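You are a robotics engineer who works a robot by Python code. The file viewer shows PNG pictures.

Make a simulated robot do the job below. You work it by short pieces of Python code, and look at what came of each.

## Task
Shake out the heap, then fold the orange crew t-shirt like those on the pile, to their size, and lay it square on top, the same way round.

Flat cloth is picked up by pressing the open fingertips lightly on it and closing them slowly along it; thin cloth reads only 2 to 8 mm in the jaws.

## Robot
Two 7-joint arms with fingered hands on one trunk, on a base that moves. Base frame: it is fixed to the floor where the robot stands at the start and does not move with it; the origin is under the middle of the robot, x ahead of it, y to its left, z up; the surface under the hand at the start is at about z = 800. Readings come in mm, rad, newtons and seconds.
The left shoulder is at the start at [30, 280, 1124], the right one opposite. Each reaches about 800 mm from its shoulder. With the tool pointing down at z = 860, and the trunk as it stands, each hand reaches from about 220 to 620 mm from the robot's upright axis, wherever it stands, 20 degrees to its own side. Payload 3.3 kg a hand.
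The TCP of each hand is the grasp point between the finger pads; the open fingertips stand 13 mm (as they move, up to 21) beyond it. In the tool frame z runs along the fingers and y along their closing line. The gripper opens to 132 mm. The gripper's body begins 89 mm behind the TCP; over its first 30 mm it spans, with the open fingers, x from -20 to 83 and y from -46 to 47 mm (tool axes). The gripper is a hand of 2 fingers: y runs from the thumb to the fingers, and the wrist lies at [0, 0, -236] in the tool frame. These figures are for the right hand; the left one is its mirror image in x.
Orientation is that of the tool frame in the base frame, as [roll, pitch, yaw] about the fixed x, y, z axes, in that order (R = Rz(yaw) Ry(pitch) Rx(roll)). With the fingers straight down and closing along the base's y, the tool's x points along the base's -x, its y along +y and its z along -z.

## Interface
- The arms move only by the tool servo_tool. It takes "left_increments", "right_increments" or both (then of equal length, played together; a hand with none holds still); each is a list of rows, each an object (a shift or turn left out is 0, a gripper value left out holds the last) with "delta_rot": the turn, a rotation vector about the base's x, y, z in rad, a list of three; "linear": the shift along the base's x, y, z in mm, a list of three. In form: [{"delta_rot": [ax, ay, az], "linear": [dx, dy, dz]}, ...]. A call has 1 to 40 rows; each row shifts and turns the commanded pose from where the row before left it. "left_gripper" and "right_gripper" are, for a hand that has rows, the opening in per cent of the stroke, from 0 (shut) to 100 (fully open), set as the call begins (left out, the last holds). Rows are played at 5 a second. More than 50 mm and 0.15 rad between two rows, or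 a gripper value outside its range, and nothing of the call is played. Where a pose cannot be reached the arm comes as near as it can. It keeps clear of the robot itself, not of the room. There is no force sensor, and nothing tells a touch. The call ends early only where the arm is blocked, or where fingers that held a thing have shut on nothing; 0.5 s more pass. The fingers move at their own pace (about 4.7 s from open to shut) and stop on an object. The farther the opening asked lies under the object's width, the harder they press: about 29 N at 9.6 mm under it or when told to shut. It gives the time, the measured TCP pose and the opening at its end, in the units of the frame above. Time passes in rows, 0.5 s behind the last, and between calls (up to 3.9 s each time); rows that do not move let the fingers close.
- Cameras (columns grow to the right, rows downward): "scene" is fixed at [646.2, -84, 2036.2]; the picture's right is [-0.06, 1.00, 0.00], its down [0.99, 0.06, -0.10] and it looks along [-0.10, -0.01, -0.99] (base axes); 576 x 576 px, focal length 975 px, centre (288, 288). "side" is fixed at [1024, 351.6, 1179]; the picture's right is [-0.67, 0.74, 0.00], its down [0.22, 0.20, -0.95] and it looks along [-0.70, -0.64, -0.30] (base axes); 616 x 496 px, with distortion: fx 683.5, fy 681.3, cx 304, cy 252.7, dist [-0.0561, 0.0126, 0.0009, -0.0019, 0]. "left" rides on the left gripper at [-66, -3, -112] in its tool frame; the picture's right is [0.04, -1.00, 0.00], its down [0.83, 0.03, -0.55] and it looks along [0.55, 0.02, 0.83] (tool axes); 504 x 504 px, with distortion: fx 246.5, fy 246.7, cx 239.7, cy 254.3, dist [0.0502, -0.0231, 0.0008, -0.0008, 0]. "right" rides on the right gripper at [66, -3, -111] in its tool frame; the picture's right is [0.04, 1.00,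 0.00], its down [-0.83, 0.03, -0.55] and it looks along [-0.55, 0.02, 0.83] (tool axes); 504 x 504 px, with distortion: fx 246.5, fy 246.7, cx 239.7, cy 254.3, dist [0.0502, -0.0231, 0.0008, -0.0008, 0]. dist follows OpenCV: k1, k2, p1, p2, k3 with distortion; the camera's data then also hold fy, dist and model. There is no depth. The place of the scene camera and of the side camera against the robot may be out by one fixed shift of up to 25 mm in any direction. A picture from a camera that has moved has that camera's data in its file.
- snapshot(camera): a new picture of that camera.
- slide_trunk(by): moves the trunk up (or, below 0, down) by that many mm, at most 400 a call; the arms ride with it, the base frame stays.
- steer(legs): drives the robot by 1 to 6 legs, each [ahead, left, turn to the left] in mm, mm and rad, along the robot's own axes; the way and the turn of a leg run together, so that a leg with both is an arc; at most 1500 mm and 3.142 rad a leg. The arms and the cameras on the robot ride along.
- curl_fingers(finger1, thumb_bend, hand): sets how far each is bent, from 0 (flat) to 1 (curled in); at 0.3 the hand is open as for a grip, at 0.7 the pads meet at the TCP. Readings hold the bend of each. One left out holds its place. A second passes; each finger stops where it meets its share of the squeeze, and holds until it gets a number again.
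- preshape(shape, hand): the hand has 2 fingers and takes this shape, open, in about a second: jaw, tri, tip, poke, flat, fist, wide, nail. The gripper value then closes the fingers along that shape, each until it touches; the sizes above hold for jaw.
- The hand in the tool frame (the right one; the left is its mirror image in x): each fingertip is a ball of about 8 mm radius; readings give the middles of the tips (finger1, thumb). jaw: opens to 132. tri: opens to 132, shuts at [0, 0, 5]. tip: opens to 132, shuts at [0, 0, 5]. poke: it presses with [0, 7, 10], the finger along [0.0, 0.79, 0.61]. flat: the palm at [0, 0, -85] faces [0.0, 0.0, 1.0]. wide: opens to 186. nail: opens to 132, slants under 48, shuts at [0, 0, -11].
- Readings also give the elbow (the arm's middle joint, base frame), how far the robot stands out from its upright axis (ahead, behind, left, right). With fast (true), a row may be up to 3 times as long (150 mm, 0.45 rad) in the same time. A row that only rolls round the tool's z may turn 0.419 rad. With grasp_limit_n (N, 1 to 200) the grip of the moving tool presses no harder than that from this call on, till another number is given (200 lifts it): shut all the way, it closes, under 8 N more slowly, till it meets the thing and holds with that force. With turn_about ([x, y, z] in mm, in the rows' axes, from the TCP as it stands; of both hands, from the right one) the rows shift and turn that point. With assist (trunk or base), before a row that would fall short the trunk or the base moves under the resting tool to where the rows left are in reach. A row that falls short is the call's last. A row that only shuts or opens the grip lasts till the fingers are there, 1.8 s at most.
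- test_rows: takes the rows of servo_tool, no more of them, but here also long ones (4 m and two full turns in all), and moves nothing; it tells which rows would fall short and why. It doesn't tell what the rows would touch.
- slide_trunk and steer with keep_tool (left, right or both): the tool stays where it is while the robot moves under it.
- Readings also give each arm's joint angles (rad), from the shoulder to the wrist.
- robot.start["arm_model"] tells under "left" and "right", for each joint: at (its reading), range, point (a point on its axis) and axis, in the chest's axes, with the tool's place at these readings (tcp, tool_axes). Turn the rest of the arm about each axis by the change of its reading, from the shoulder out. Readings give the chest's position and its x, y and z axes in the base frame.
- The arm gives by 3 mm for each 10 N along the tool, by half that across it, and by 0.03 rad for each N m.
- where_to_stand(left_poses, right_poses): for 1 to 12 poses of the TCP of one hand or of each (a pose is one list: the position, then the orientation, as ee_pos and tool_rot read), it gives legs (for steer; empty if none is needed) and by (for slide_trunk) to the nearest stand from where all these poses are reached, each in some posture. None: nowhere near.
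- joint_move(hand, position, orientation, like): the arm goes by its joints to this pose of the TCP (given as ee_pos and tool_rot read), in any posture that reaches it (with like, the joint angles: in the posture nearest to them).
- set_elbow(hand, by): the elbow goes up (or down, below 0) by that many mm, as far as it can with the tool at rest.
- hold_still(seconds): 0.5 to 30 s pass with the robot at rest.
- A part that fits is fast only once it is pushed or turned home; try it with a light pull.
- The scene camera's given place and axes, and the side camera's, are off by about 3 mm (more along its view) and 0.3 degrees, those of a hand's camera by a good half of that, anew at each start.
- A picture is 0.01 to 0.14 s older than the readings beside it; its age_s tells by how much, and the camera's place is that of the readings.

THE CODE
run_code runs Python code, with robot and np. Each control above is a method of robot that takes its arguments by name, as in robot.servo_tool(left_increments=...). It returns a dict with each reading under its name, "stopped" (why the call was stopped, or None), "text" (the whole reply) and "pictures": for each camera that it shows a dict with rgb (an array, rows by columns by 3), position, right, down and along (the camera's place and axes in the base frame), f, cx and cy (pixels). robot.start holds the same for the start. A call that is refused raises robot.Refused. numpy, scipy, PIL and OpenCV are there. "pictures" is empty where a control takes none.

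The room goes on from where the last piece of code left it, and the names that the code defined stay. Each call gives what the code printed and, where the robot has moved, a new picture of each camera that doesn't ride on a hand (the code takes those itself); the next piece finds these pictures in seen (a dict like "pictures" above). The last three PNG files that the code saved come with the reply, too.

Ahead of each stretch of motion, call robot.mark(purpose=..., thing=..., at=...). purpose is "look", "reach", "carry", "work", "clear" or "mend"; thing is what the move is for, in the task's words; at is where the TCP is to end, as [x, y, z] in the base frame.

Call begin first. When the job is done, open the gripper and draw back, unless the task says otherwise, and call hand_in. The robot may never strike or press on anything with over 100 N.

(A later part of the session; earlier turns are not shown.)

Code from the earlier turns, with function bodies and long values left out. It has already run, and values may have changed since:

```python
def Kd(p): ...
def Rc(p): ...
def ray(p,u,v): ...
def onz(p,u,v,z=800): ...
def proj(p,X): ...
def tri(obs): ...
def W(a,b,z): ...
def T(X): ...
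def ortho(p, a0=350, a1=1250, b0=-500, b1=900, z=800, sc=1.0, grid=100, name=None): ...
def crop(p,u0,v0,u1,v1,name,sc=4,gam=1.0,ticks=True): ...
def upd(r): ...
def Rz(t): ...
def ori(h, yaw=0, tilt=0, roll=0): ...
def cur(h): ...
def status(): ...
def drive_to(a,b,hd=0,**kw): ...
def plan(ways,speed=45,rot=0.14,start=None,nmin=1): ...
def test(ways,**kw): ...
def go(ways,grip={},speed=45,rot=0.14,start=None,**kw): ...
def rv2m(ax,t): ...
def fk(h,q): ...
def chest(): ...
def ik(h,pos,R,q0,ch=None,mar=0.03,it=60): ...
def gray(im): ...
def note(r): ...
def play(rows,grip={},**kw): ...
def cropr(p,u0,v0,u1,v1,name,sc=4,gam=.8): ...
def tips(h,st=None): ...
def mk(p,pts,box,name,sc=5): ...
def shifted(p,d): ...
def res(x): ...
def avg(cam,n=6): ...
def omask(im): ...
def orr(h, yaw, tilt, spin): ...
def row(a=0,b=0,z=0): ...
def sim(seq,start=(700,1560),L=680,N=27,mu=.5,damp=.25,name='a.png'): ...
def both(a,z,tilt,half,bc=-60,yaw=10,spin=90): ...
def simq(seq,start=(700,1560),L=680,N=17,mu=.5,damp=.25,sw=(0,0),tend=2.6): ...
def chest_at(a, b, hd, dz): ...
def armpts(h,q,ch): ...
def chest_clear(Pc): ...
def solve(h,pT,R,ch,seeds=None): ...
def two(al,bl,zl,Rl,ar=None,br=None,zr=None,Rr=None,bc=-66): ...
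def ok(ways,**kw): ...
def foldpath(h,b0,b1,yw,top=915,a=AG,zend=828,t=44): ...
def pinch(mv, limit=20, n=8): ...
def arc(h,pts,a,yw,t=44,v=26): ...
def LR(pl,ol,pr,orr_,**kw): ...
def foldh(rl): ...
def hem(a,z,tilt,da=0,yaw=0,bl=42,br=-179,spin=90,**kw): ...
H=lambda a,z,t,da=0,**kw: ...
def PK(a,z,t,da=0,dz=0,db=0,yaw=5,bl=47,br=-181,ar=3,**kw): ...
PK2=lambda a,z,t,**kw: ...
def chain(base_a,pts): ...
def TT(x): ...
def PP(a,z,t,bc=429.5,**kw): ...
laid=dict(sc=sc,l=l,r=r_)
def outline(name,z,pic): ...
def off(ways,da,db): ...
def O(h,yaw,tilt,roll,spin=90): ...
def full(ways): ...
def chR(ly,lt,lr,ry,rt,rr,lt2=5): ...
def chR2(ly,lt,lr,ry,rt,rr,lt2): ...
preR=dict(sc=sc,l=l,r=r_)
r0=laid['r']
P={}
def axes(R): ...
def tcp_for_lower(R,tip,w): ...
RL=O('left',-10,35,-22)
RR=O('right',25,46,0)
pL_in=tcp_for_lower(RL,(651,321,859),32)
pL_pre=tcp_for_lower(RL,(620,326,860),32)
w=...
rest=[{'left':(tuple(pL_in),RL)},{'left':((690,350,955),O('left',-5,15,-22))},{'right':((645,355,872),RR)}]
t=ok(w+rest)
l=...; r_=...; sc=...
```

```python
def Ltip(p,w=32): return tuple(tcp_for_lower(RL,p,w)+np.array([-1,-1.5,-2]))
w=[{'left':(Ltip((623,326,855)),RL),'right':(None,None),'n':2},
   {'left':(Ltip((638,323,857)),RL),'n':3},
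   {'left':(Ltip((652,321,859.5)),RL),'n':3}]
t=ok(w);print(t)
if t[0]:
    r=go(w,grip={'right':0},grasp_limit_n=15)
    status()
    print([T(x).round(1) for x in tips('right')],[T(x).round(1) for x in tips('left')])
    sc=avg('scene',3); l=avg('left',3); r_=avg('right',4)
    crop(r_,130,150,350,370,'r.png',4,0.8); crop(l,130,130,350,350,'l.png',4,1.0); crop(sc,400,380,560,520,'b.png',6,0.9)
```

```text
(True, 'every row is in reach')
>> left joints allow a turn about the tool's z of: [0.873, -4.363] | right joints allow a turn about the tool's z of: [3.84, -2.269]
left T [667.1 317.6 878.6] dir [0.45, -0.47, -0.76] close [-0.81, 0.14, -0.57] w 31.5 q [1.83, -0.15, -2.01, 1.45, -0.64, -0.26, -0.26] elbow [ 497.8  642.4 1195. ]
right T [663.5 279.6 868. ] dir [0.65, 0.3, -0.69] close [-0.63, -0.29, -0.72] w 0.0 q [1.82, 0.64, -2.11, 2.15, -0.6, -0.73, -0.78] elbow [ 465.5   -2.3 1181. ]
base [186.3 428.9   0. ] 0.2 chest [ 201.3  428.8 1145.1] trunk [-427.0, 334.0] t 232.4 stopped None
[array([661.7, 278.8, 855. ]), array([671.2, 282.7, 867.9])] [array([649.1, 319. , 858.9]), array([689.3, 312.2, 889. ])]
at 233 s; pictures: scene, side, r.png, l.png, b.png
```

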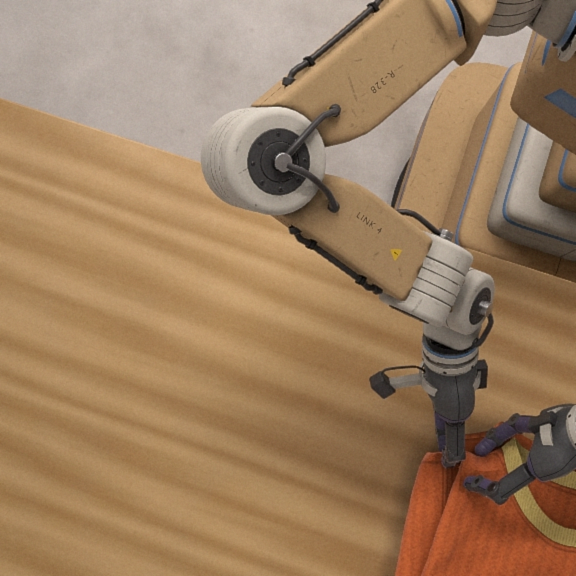

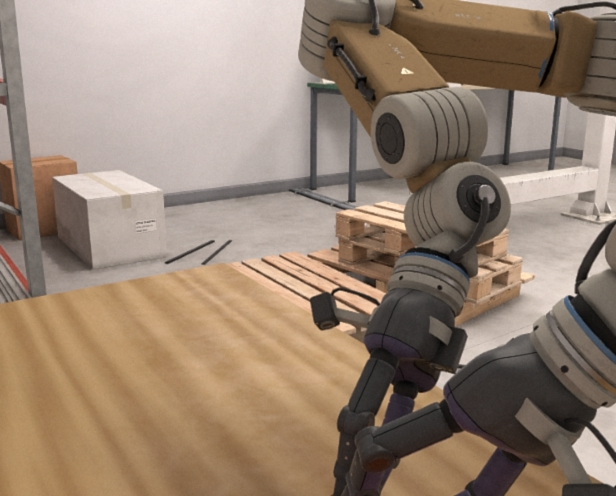

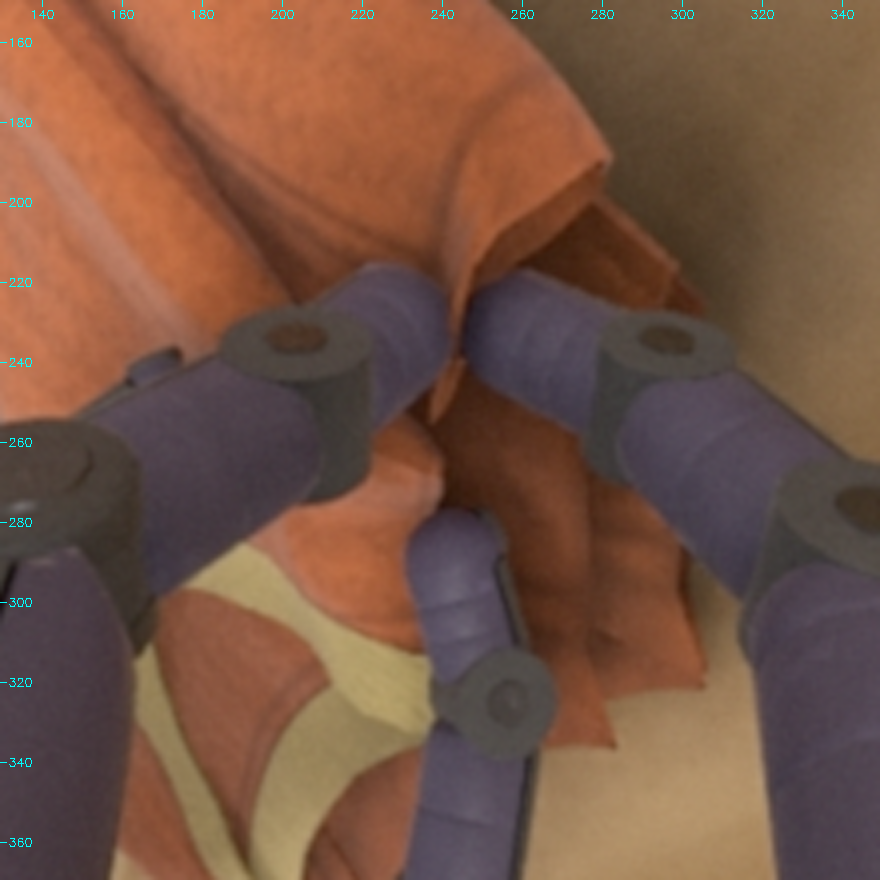

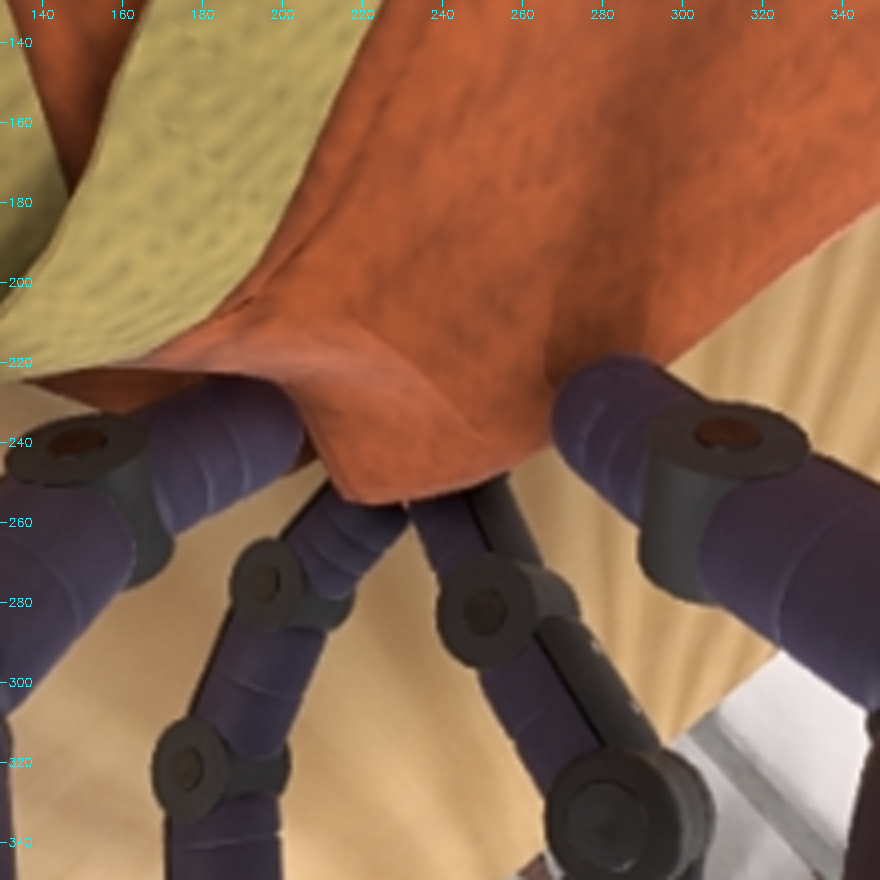

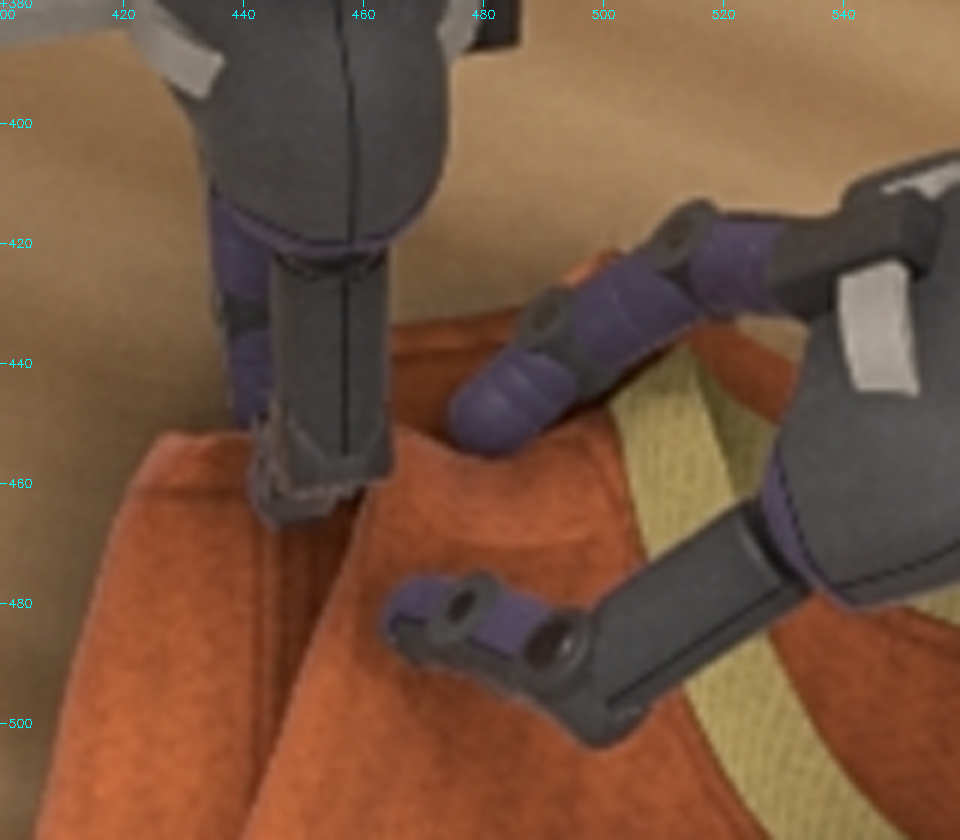

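```python
RL2=O('left',-10,25,-22)
def thumb_at(R,p,w): return tuple(tcp_for_lower(R,p,w))
w=[{'left':(thumb_at(RL2,(650,320,860),16),RL2),'n':2},
   {'left':(thumb_at(RL2,(651,320,860.5),2),RL2),'n':3},
   {'left':(None,None),'n':3}]
t=ok(w);print(t)
if t[0]:
    r=go(w,grip={'left':0},grasp_limit_n=15)
    status()
    print([T(x).round(1) for x in tips('right')],[T(x).round(1) for x in tips('left')])
    sc=avg('scene',3); l=avg('left',3); r_=avg('right',4)
    crop(r_,130,150,350,370,'r.png',4,0.8); crop(l,130,130,350,350,'l.png',4,1.0); crop(sc,400,380,560,520,'b.png',6,0.9)
```

```text
(True, 'every row is in reach')
>> left joints allow a turn about the tool's z of: [1.047, -4.189]
left T [659.8 320.6 867.5] dir [0.33, -0.44, -0.84] close [-0.89, 0.16, -0.43] w 1.8 q [1.82, -0.17, -1.98, 1.32, -0.71, -0.04, -0.26] elbow [ 496.4  635.8 1191. ]
right T [663.4 279.5 869. ] dir [0.65, 0.3, -0.69] close [-0.63, -0.29, -0.72] w 0.0 q [1.82, 0.64, -2.11, 2.15, -0.6, -0.74, -0.78] elbow [ 464.7   -3.5 1182. ]
base [186.3 428.9   0. ] 0.2 chest [ 201.9  428.7 1145.2] trunk [-427.0, 334.0] t 235.1 stopped None
[array([661.7, 278.9, 857.3]), array([671.1, 282.7, 868.9])] [array([659.4, 319.1, 862.2]), array([676. , 316.1, 870.1])]
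at 235 s; pictures: scene, side, r.png, l.png, b.png
```

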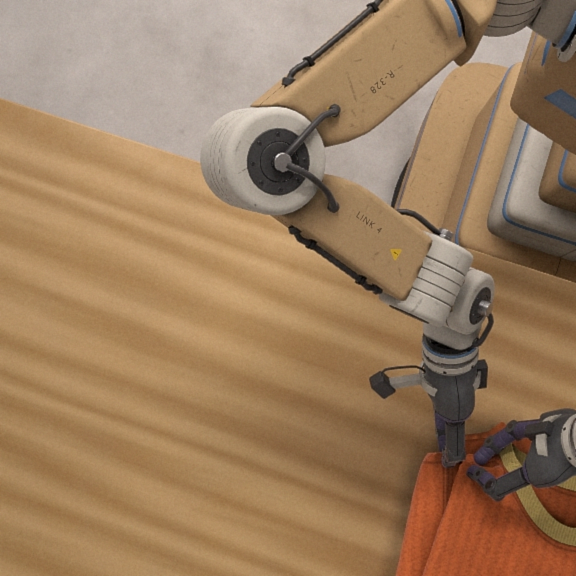

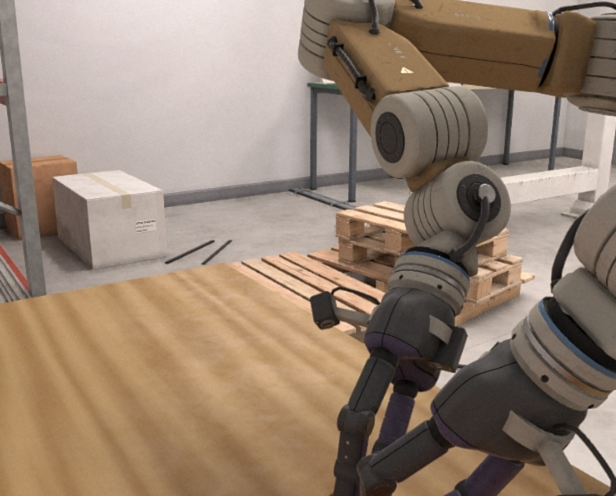

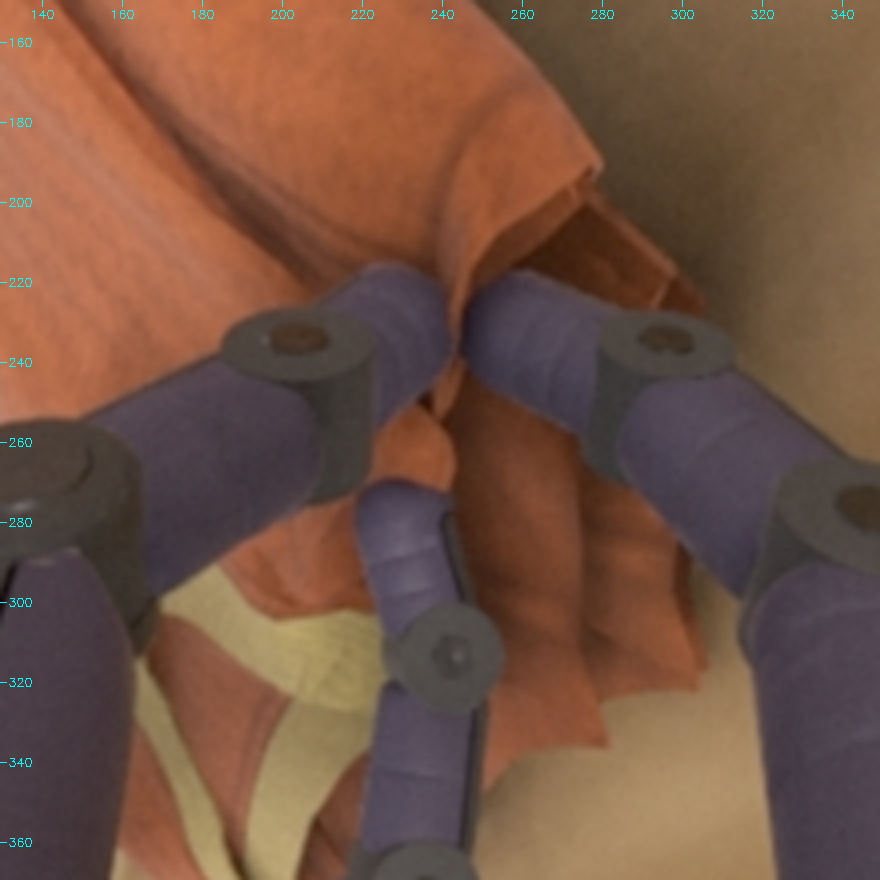

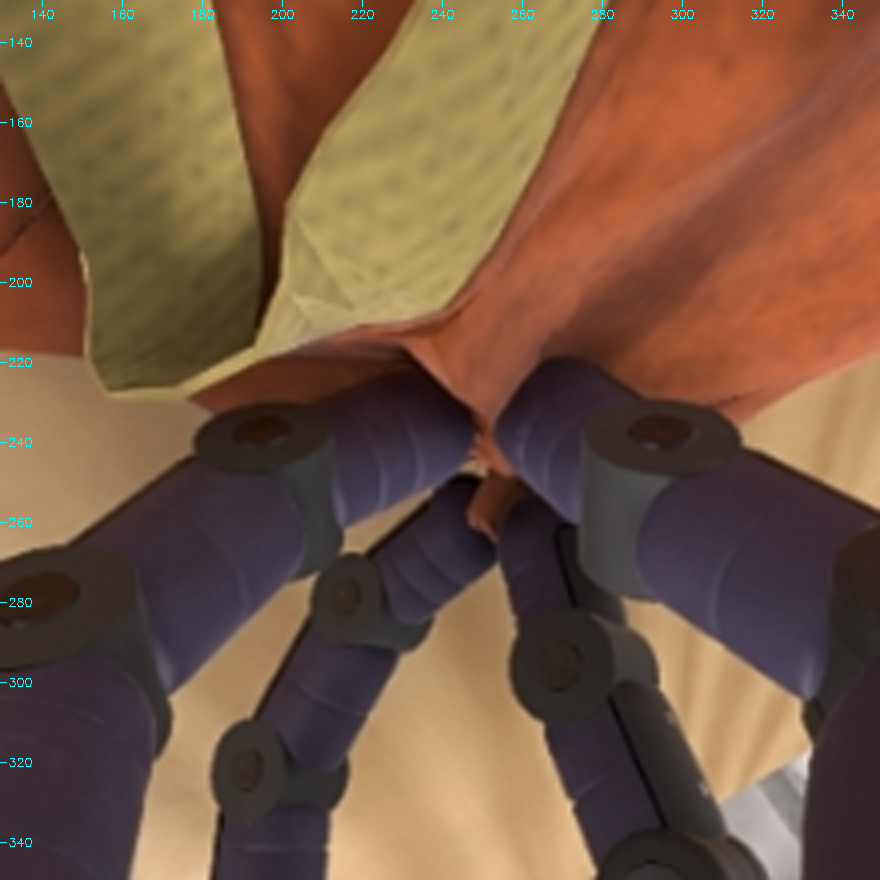

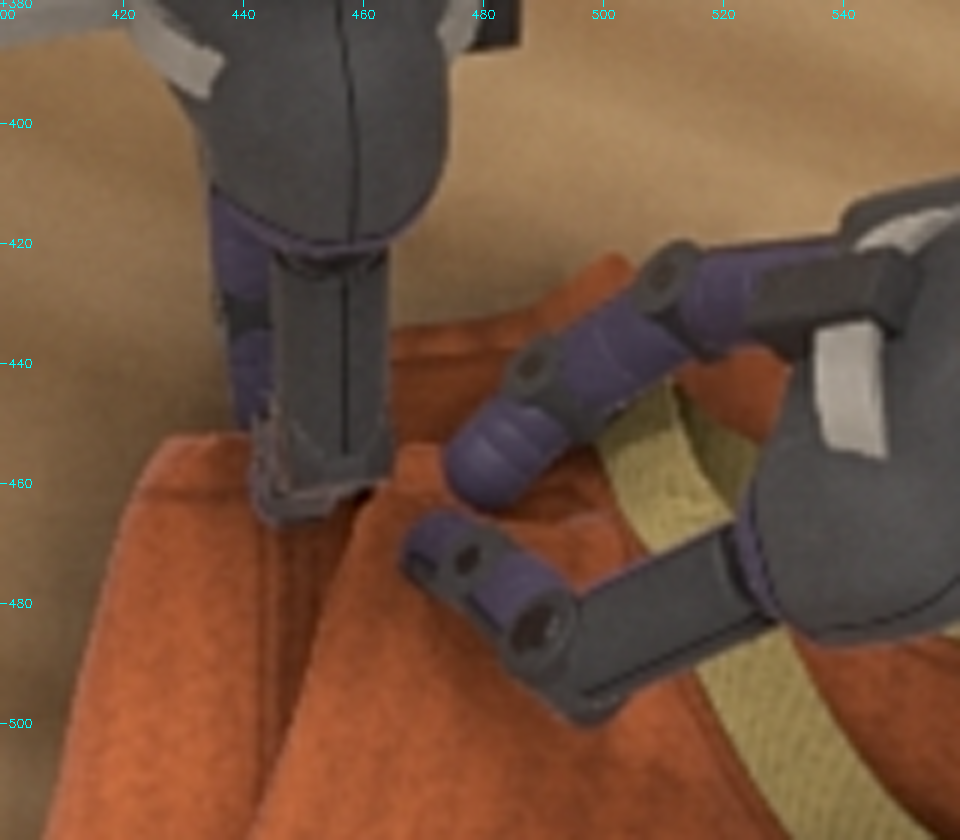

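```python
RL3=O('left',-5,15,-22)
w=[{'left':((662,327,900),RL2),'v':18},{'left':((680,348,950),RL3),'v':22}]
t=ok(w+[{'right':((645,355,876),RR)}]);print(t)
if t[0]:
    robot.mark(purpose="mend", thing="t-shirt's right shoulder", at=W(680,348,950).tolist())
    r=go(w)
    status()
    print([T(x).round(1) for x in tips('right')],[T(x).round(1) for x in tips('left')])
    sc=avg('scene',3); l=avg('left',3); r_=avg('right',4)
    crop(r_,0,0,504,504,'r.png',2,0.8); crop(l,0,0,504,504,'l.png',2,1.0); crop(sc,390,380,576,576,'b.png',5,0.9)
```

```text
(True, 'every row is in reach')
>> left joints allow a turn about the tool's z of: [1.745, -3.84]
left T [679.4 349.  947.1] dir [0.2, -0.39, -0.9] close [-0.96, 0.09, -0.25] w 1.3 q [1.97, -0.17, -1.9, 1.09, -0.9, 0.37, -0.26] elbow [ 486.   636.2 1235. ]
right T [663.5 279.6 869.3] dir [0.65, 0.3, -0.69] close [-0.63, -0.29, -0.72] w 0.0 q [1.82, 0.64, -2.11, 2.16, -0.6, -0.74, -0.78] elbow [ 464.7   -3.5 1182. ]
base [186.3 428.9   0. ] 0.2 chest [ 202.5  428.6 1145.1] trunk [-427.0, 334.0] t 237.0 stopped None
[array([661.8, 279. , 857.6]), array([671.2, 282.7, 869.2])] [array([677.2, 347. , 942.2]), array([694.2, 345.5, 946.2])]
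at 239 s; pictures: scene, side, r.png, l.png, b.png
```

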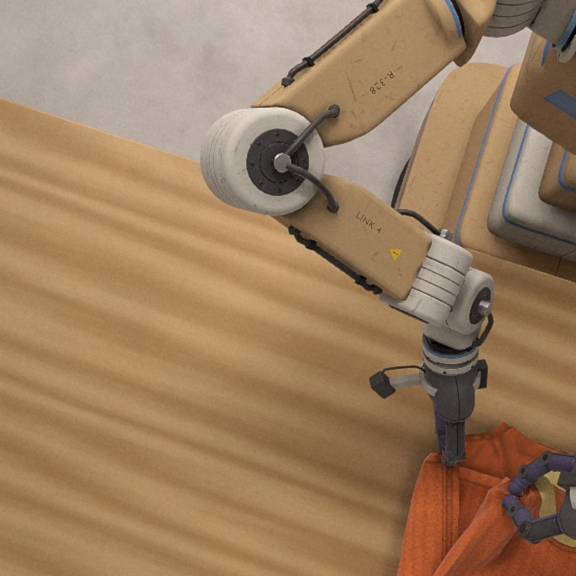

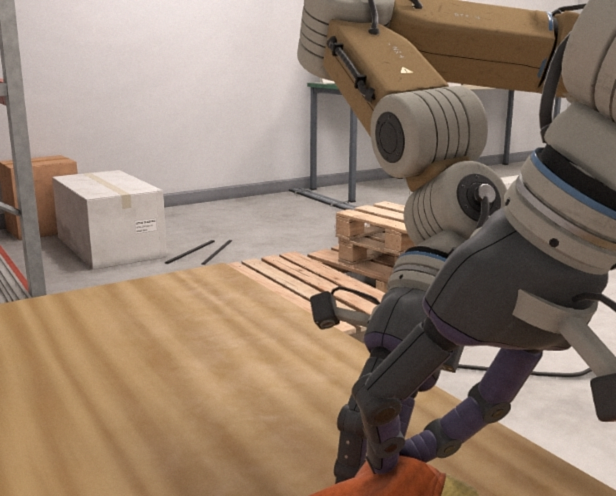

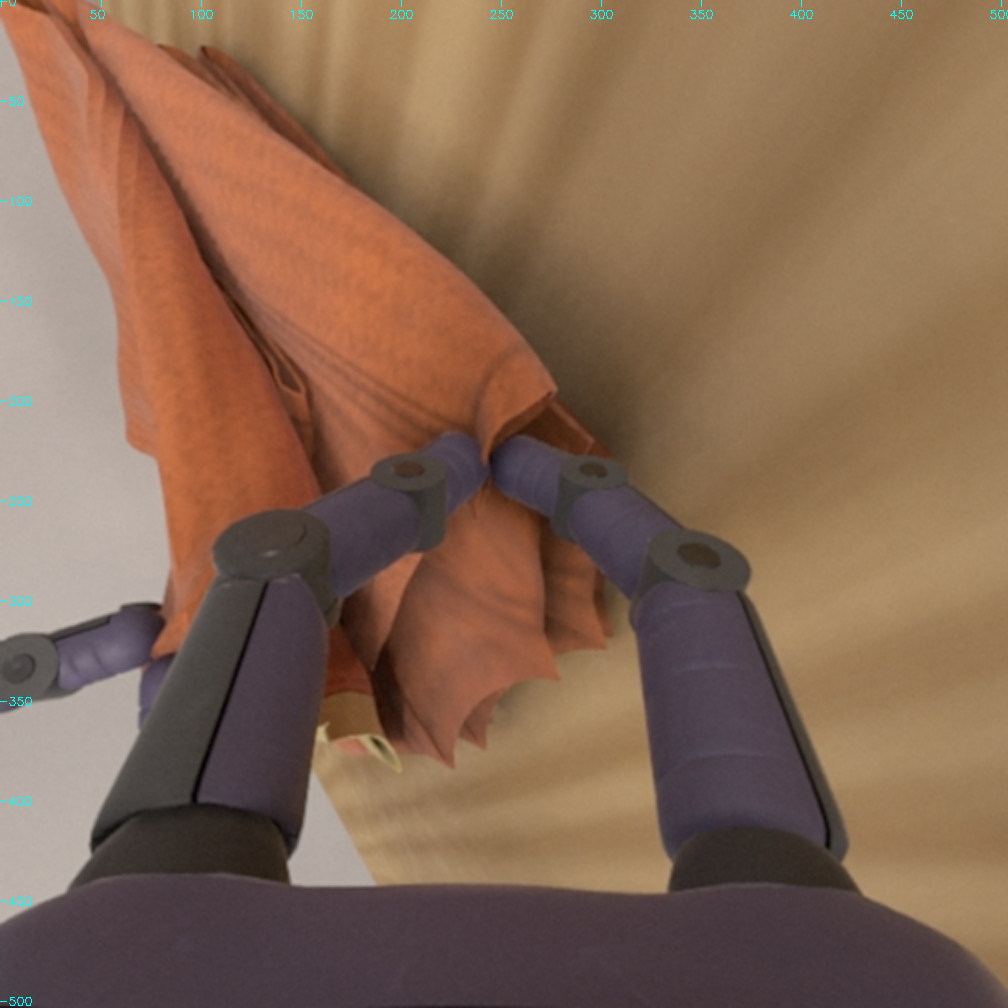

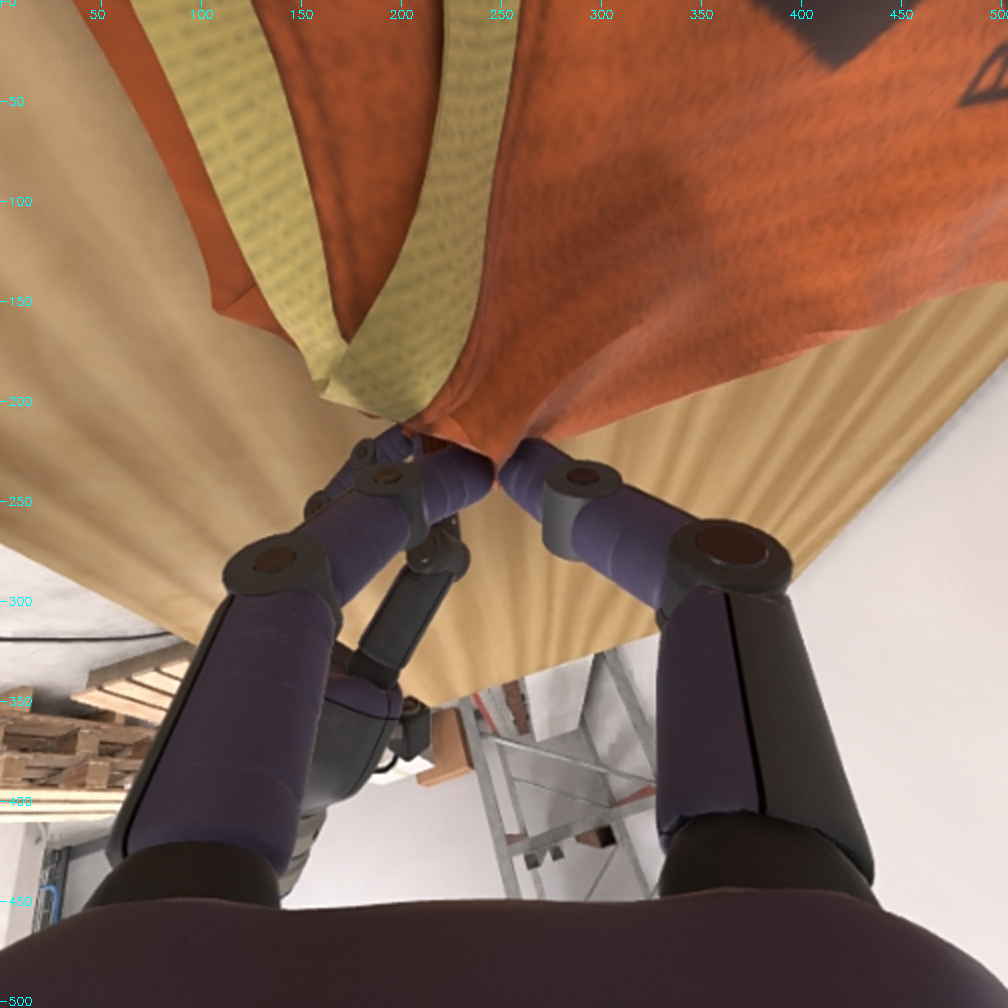

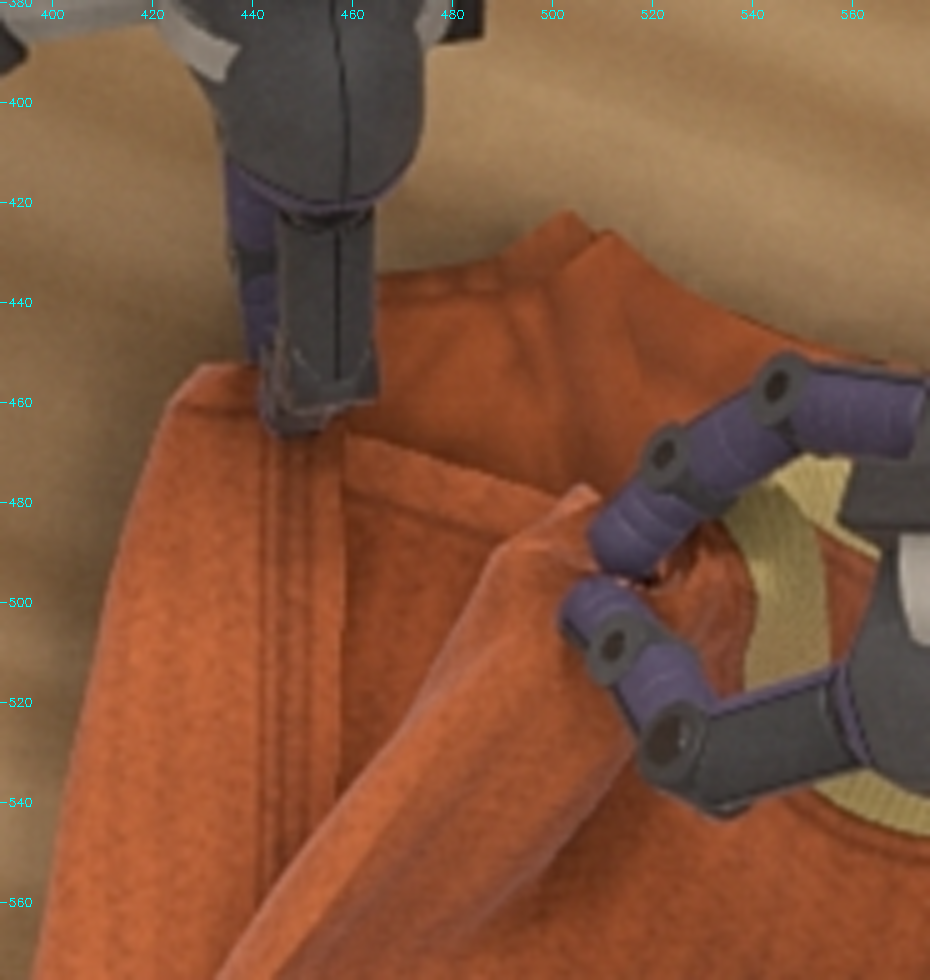

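```python
for u,v in [(60,50),(85,100),(105,135),(130,178),(150,220),(160,245),(167,310),(185,345),(140,183),(152,205)]:
    print((u,v),T(onz(r_,u,v,858)).round(0),T(onz(r_,u,v,875)).round(0))
for nm,(u,v) in dict(hemedge=(462,467),hemedge2=(500,478),flapedge=(458,480),flapedge2=(457,535),fold=(422,463),fold2=(397,572)).items():
    print(nm,T(onz(sc,u,v,856)).round(0))
print('pile tip',TT(tri([(sc,511,425),(r_,279,339),(l,106,156)])),'pile2 tip',TT(tri([(sc,503,421.5),(r_,305,317)])))
crop(r_,40,90,300,400,'r.png',3.5,0.8)
```

```text
(60, 50) [941. 312. 858.] [881. 288. 875.]
(85, 100) [892. 332. 858.] [841. 304. 875.]
(105, 135) [853. 342. 858.] [809. 313. 875.]
(130, 178) [805. 354. 858.] [770. 323. 875.]
(150, 220) [766. 372. 858.] [739. 338. 875.]
(160, 245) [745. 387. 858.] [722. 349. 875.]
(167, 310) [713. 478. 858.] [696. 423. 875.]
(185, 345) [668. 492. 858.] [659. 435. 875.]
(140, 183) [787. 345. 858.] [755. 315. 875.]
(152, 205) [765. 352. 858.] [738. 321. 875.]
hemedge [677. 301. 856.]
hemedge2 [675. 348. 856.]
flapedge [692. 301. 856.]
flapedge2 [753. 318. 856.]
fold [687. 255. 856.]
fold2 [815. 264. 856.]
pile tip (array([610.4, 349.9, 838.8]), [3.8, 2.0, 2.9]) pile2 tip (array([610.1, 341. , 815.7]), [0.4, 0.4])
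at 239 s; pictures: r.png
```

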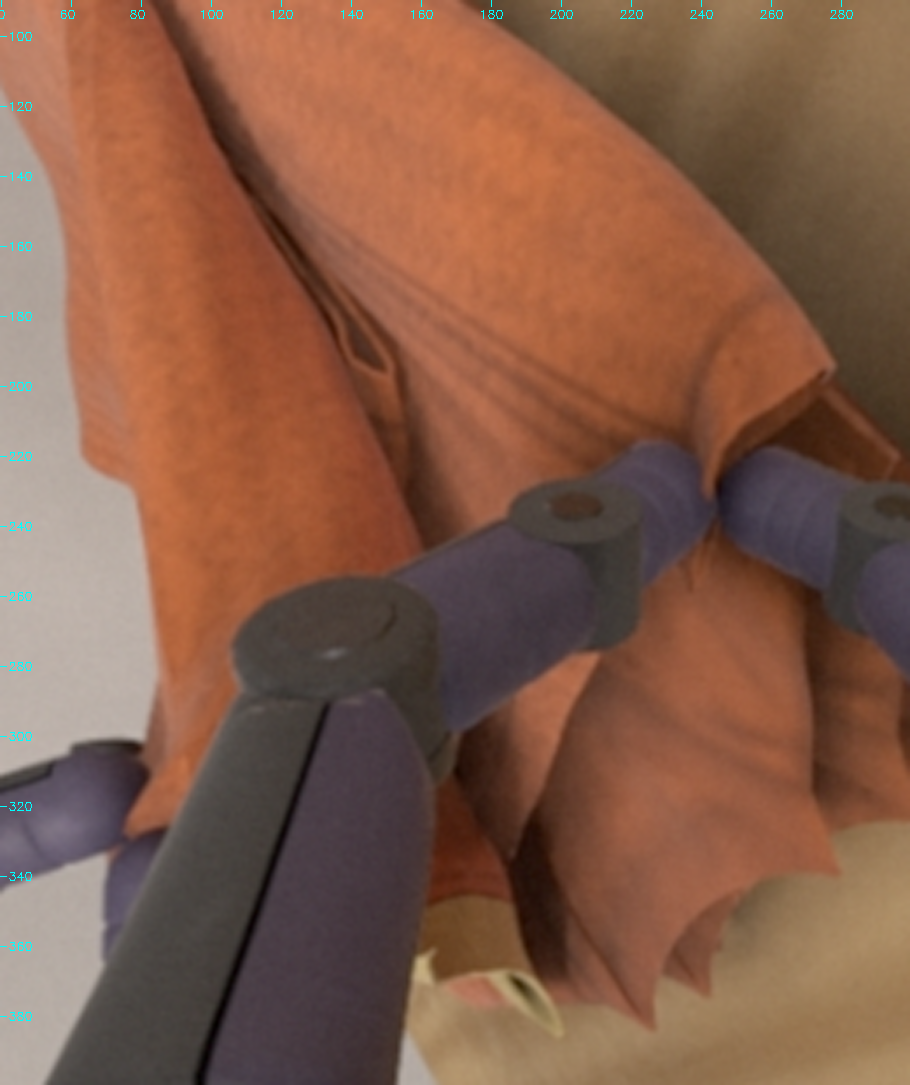

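```python
def ray_tool(h,pic,u,v,x):
    p,R=cur(h)
    c=np.array(pic['position']); q=np.array(onz(pic,u,v,c[2]-100.0)); d=q-c
    # direction may point upward; handle by projection check
    ct=R.T@(c-p); dt=R.T@d
    t=(x-ct[0])/dt[0]
    return ct+t*dt
def ray2(h,pic,u,v,x):
    p,R=cur(h)
    c=np.array(pic['position']); d=np.array(pic['along'])+(u-pic['cx'])/pic['f']*np.array(pic['right'])+(v-pic['cy'])/pic['f']*np.array(pic['down'])
    ct=R.T@(c-p); dt=R.T@d; t=(x-ct[0])/dt[0]; return ct+t*dt
FK={}
for nm,(u,v) in dict(f1=(203,235),f2=(133,270),f3=(100,420),t1=(296,235),t2=(350,278),t3=(372,425)).items():
    FK[nm]=ray2('right',r_,u,v,11 if nm[1]!='3' else 8); print(nm,FK[nm].round(0))
def chain_pts(p,R):
    f=[np.array([0,-8.5,5.]),*[FK[k]*[0,1,1] for k in('f1','f2','f3')]]
    t=[np.array([0,8.5,5.]),*[FK[k]*[0,1,1] for k in('t1','t2','t3')]]
    pts=[]
    for ch in(f,t):
        for a_,b_ in zip(ch[:-1],ch[1:]):
            for s_ in np.linspace(0,1,8): pts.append(a_+(b_-a_)*s_)
    for y in np.linspace(-30,30,5):
        for z in(-105,-125): pts.append(np.array([0,y,z]))
    return W(*p)+np.array(pts)@R.T
def gap(pl,Rl,pr,Rr):
    A=chain_pts(pl,Rl);B=chain_pts(pr,Rr)
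    D=np.linalg.norm(A[:,None]-B[None],axis=2); i,j=np.unravel_index(D.argmin(),D.shape)
    return round(D.min(),1),T(A[i]).round(0),T(B[j]).round(0)
print(gap((680,349,947),RL3,(657,352,880),RR))
for pl in [(695,365,965),(690,375,965),(700,370,955)]:
    for tl in (46,58,65):
        print(pl,tl,gap(pl,RL3,(655,352,880),O('right',28,tl,0)))
```

```text
f1 [ 11. -17. -14.]
f2 [ 11. -39. -41.]
f3 [  8. -29. -88.]
t1 [ 11.  26. -11.]
t2 [ 11.  40. -42.]
t3 [  8.  28. -88.]
(np.float64(11.5), array([659., 353., 947.]), array([655., 351., 936.]))
(695, 365, 965) 46 (np.float64(39.8), array([674., 369., 965.]), array([653., 351., 936.]))
(695, 365, 965) 58 (np.float64(49.1), array([668., 371., 968.]), array([642., 345., 935.]))
(695, 365, 965) 65 (np.float64(55.3), array([668., 371., 968.]), array([637., 342., 933.]))
(690, 375, 965) 46 (np.float64(42.7), array([674., 377., 962.]), array([653., 351., 936.]))
(690, 375, 965) 58 (np.float64(52.4), array([669., 379., 965.]), array([642., 345., 935.]))
(690, 375, 965) 65 (np.float64(58.6), array([666., 380., 966.]), array([637., 342., 933.]))
(700, 370, 955) 46 (np.float64(38.8), array([673., 376., 958.]), array([653., 351., 936.]))
(700, 370, 955) 58 (np.float64(49.2), array([673., 376., 958.]), array([642., 345., 935.]))
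(700, 370, 955) 65 (np.float64(55.7), array([673., 376., 958.]), array([637., 342., 933.]))
at 239 s; pictures: none, as the robot has not moved
```

```python
RR2=O('right',25,50,0)
w=[{'left':((692,368,963),RL3),'right':((659,294,880),RR),'n':3},
   {'right':((653,352,881),RR2),'v':12}]
print(gap((692,368,961),RL3,(653,352,881),RR2))
t=ok(w);print(t)
if t[0]:
    robot.mark(purpose="mend", thing="t-shirt's loose right side flap", at=W(653,352,881).tolist())
    r=go(w)
    status()
    print([T(x).round(1) for x in tips('right')],[T(x).round(1) for x in tips('left')])
    sc=avg('scene',3); l=avg('left',3); r_=avg('right',4)
    crop(r_,0,0,504,504,'r.png',2,0.8); crop(l,0,0,504,504,'l.png',2,1.0); crop(sc,390,380,576,576,'b.png',5,0.9)
```

```text
(np.float64(40.4), array([668., 373., 962.]), array([647., 349., 937.]))
(True, 'every row is in reach')
>> left joints allow a turn about the tool's z of: [2.269, -3.84] | right joints allow a turn about the tool's z of: [3.84, -2.793]
left T [691.8 368.6 963. ] dir [0.21, -0.39, -0.9] close [-0.96, 0.08, -0.26] w 1.3 q [2.0, -0.13, -1.9, 1.09, -0.92, 0.4, -0.29] elbow [ 486.1  647.6 1244. ]
right T [652.9 352.3 879.9] dir [0.69, 0.32, -0.65] close [-0.58, -0.27, -0.76] w 0.0 q [1.81, 0.34, -2.05, 2.14, -0.81, -0.88, -0.42] elbow [ 498.7   76.5 1188. ]
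base [186.3 428.9   0. ] 0.2 chest [ 202.8  429.3 1145.3] trunk [-427.0, 334.0] t 242.2 stopped None
[array([651.9, 352. , 868.1]), array([660.6, 355.4, 880.4])] [array([689.6, 366.7, 958.1]), array([706.6, 365.3, 962.2])]
at 242 s; pictures: scene, side, r.png, l.png, b.png
```

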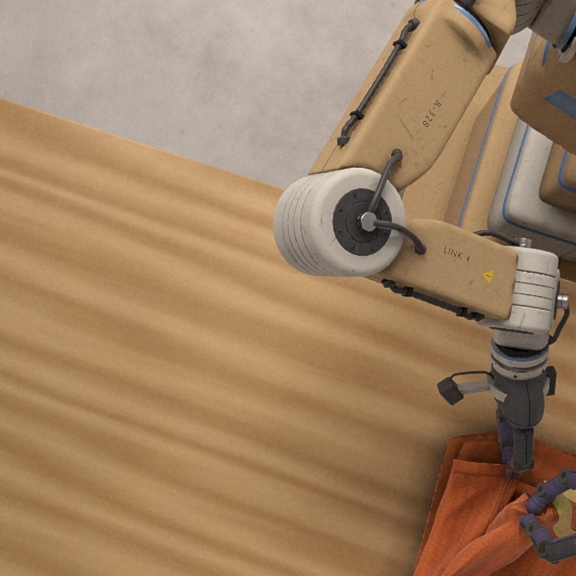

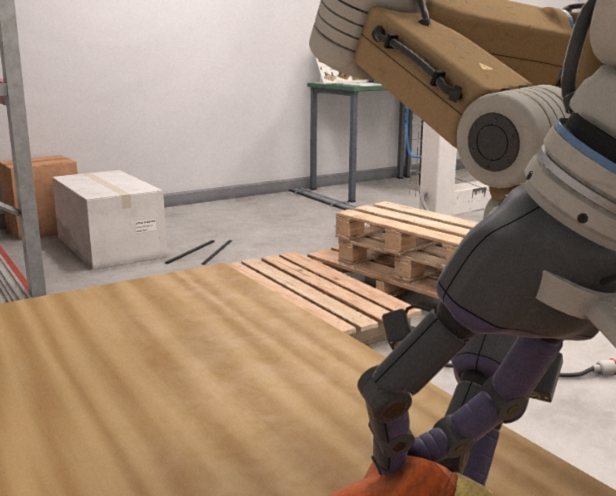

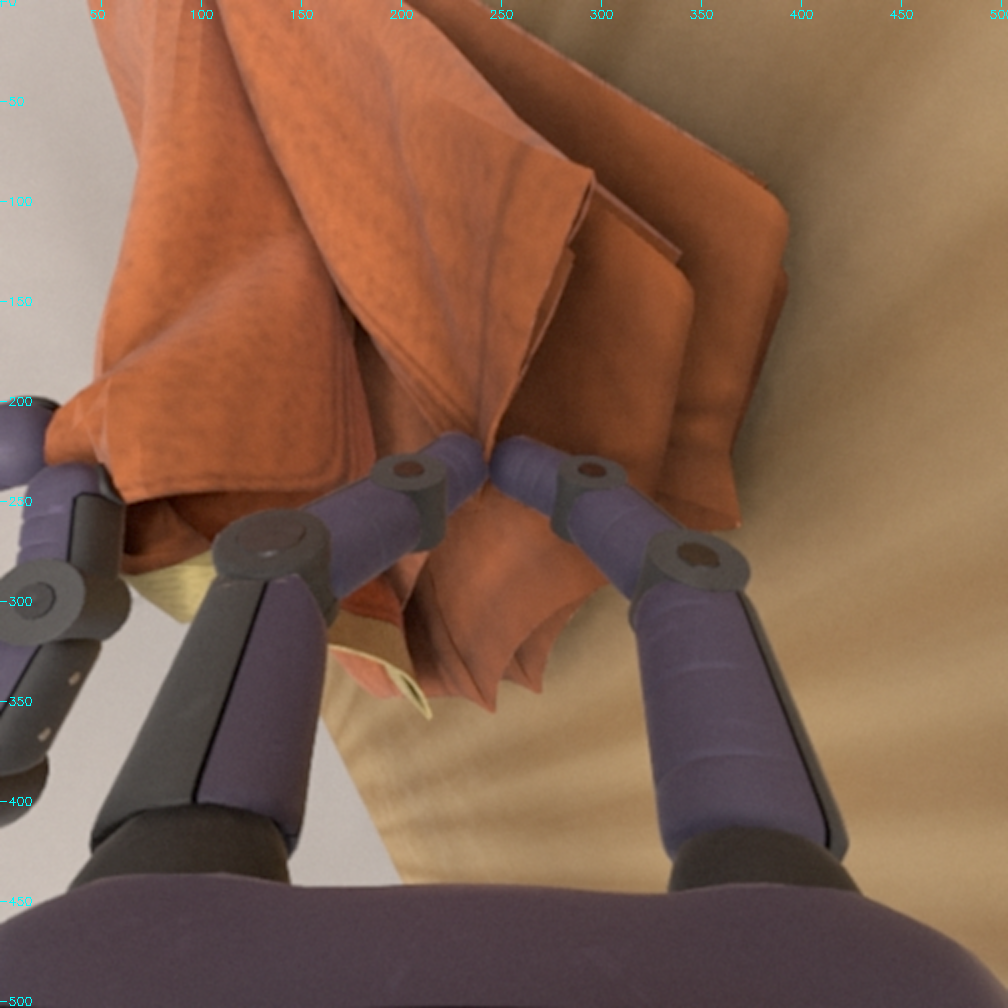

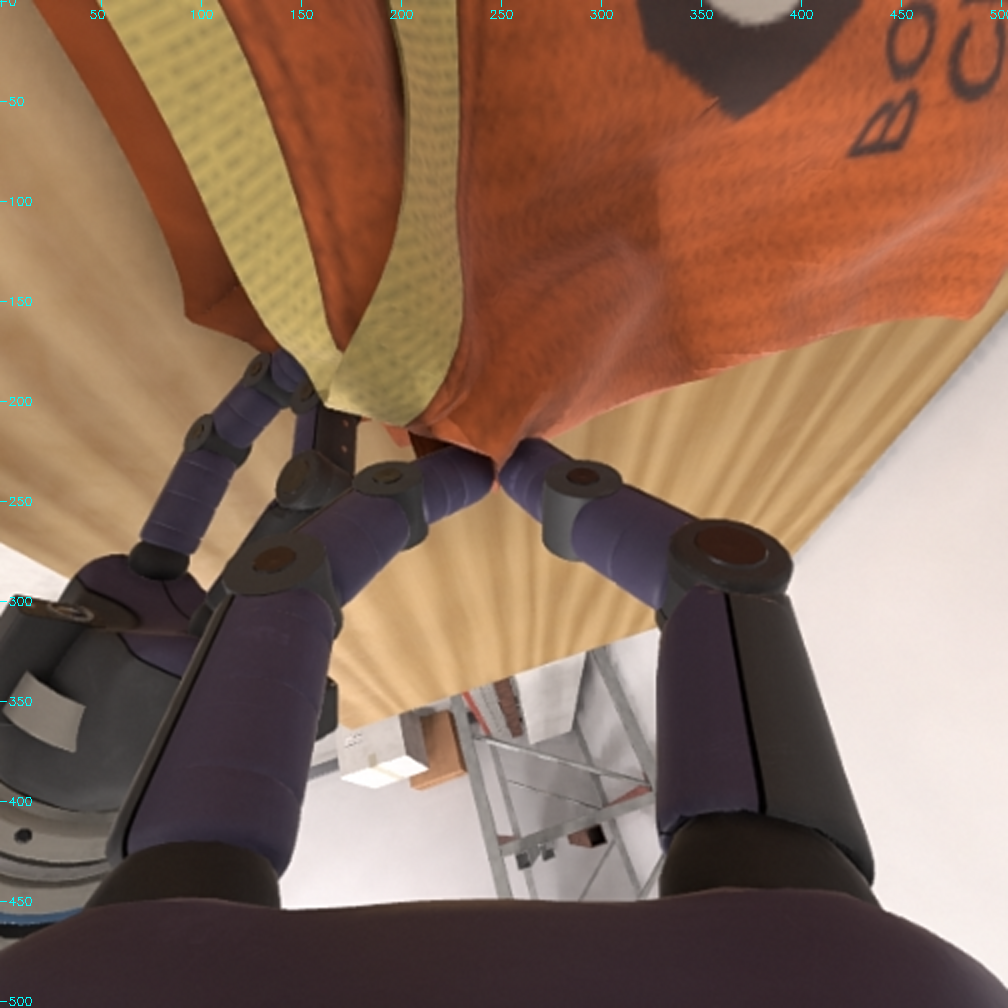

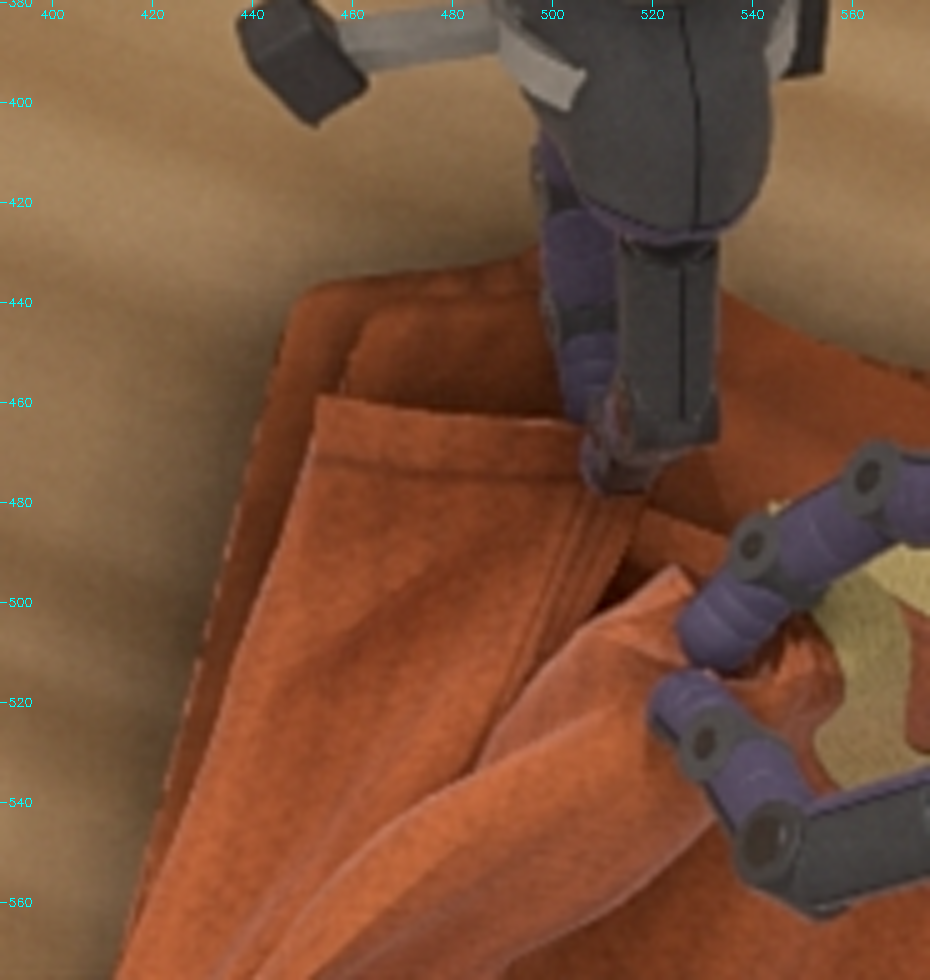

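```python
print('fold corner',TT(tri([(sc,453,459),(r_,296,86)])))
print('pile corner',TT(tri([(sc,463,443),(r_,346,146)])))
for u,v in [(453,459),(447,485),(435,512),(425,545),(413,574)]:
    print((u,v),T(onz(sc,u,v,858)).round(0))
print('hem body edge',T(onz(sc,520,482,855)).round(0),T(onz(sc,533,487,855)).round(0))
for pic,nm,(u,v) in [(preR['l'],'before',(482,137)),(l,'now',(484,158))]:
    print(nm,[T(onz(pic,u,v,z)).round(0) for z in(865,872)])
for pic,nm,(u,v) in [(preR['l'],'before',(390,69)),(l,'now',(369,60))]:
    print('logo',nm,[T(onz(pic,u,v,z)).round(0) for z in(868,880)])
```

```text
fold corner (array([670.8, 286.4, 866.6]), [0.3, 0.3])
pile corner (array([649.2, 297. , 846.5]), [0.8, 0.8])
(453, 459) [671. 288. 858.]
(447, 485) [702. 290. 858.]
(435, 512) [736. 286. 858.]
(425, 545) [775. 286. 858.]
(413, 574) [811. 282. 858.]
hem body edge [672. 371. 855.] [673. 388. 855.]
before [array([1015.,  257.,  865.]), array([1000.,  266.,  872.])]
now [array([1006.,  257.,  865.]), array([993., 266., 872.])]
logo before [array([818., 385., 868.]), array([806., 392., 880.])]
logo now [array([813., 395., 868.]), array([804., 400., 880.])]
at 242 s; pictures: none, as the robot has not moved
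```

```python
RL4=O('left',-10,32,-22)
wa=[{'right':((646,353,877),RR2),'n':2}]
wb=[{'right':((645,352,882),RR2),'n':4},{'right':((620,335,893),RR2),'n':2},{'right':((606,255,930),RR),'v':35}]
wc=[{'left':((668,340,938),RL3),'v':20},{'left':((647,324,900),RL2),'v':18},{'left':((634,320,874),RL4),'v':12}]
t=ok(wa+wb+wc);print(t)
if t[0]:
    go(wa)
    robot.mark(purpose="mend", thing="t-shirt's loose right side flap", at=W(606,255,930).tolist())
    r=go(wb,grip={'right':16})
    status()
    sc=avg('scene',3); r_=avg('right',4)
    crop(r_,0,0,504,504,'r.png',2,0.8); crop(sc,390,380,576,576,'b.png',5,0.9)
```

```text
(True, 'every row is in reach')
>> right joints allow a turn about the tool's z of: [3.665, -2.793]
>> right joints allow a turn about the tool's z of: [3.491, -2.443]
left T [691.8 368.5 962.9] dir [0.21, -0.39, -0.9] close [-0.96, 0.08, -0.26] w 1.3 q [2.0, -0.12, -1.9, 1.09, -0.92, 0.41, -0.29] elbow [ 485.9  648.6 1244. ]
right T [605.8 255.2 928.6] dir [0.66, 0.31, -0.69] close [-0.62, -0.29, -0.72] w 21.6 q [2.04, 0.73, -2.04, 2.49, -0.92, -0.71, -0.42] elbow [ 437.3  -25.1 1229. ]
base [186.2 429.    0. ] 0.3 chest [ 202.4  428.4 1144.2] trunk [-427.0, 334.0] t 245.7 stopped None
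at 246 s; pictures: scene, side, r.png, b.png
```

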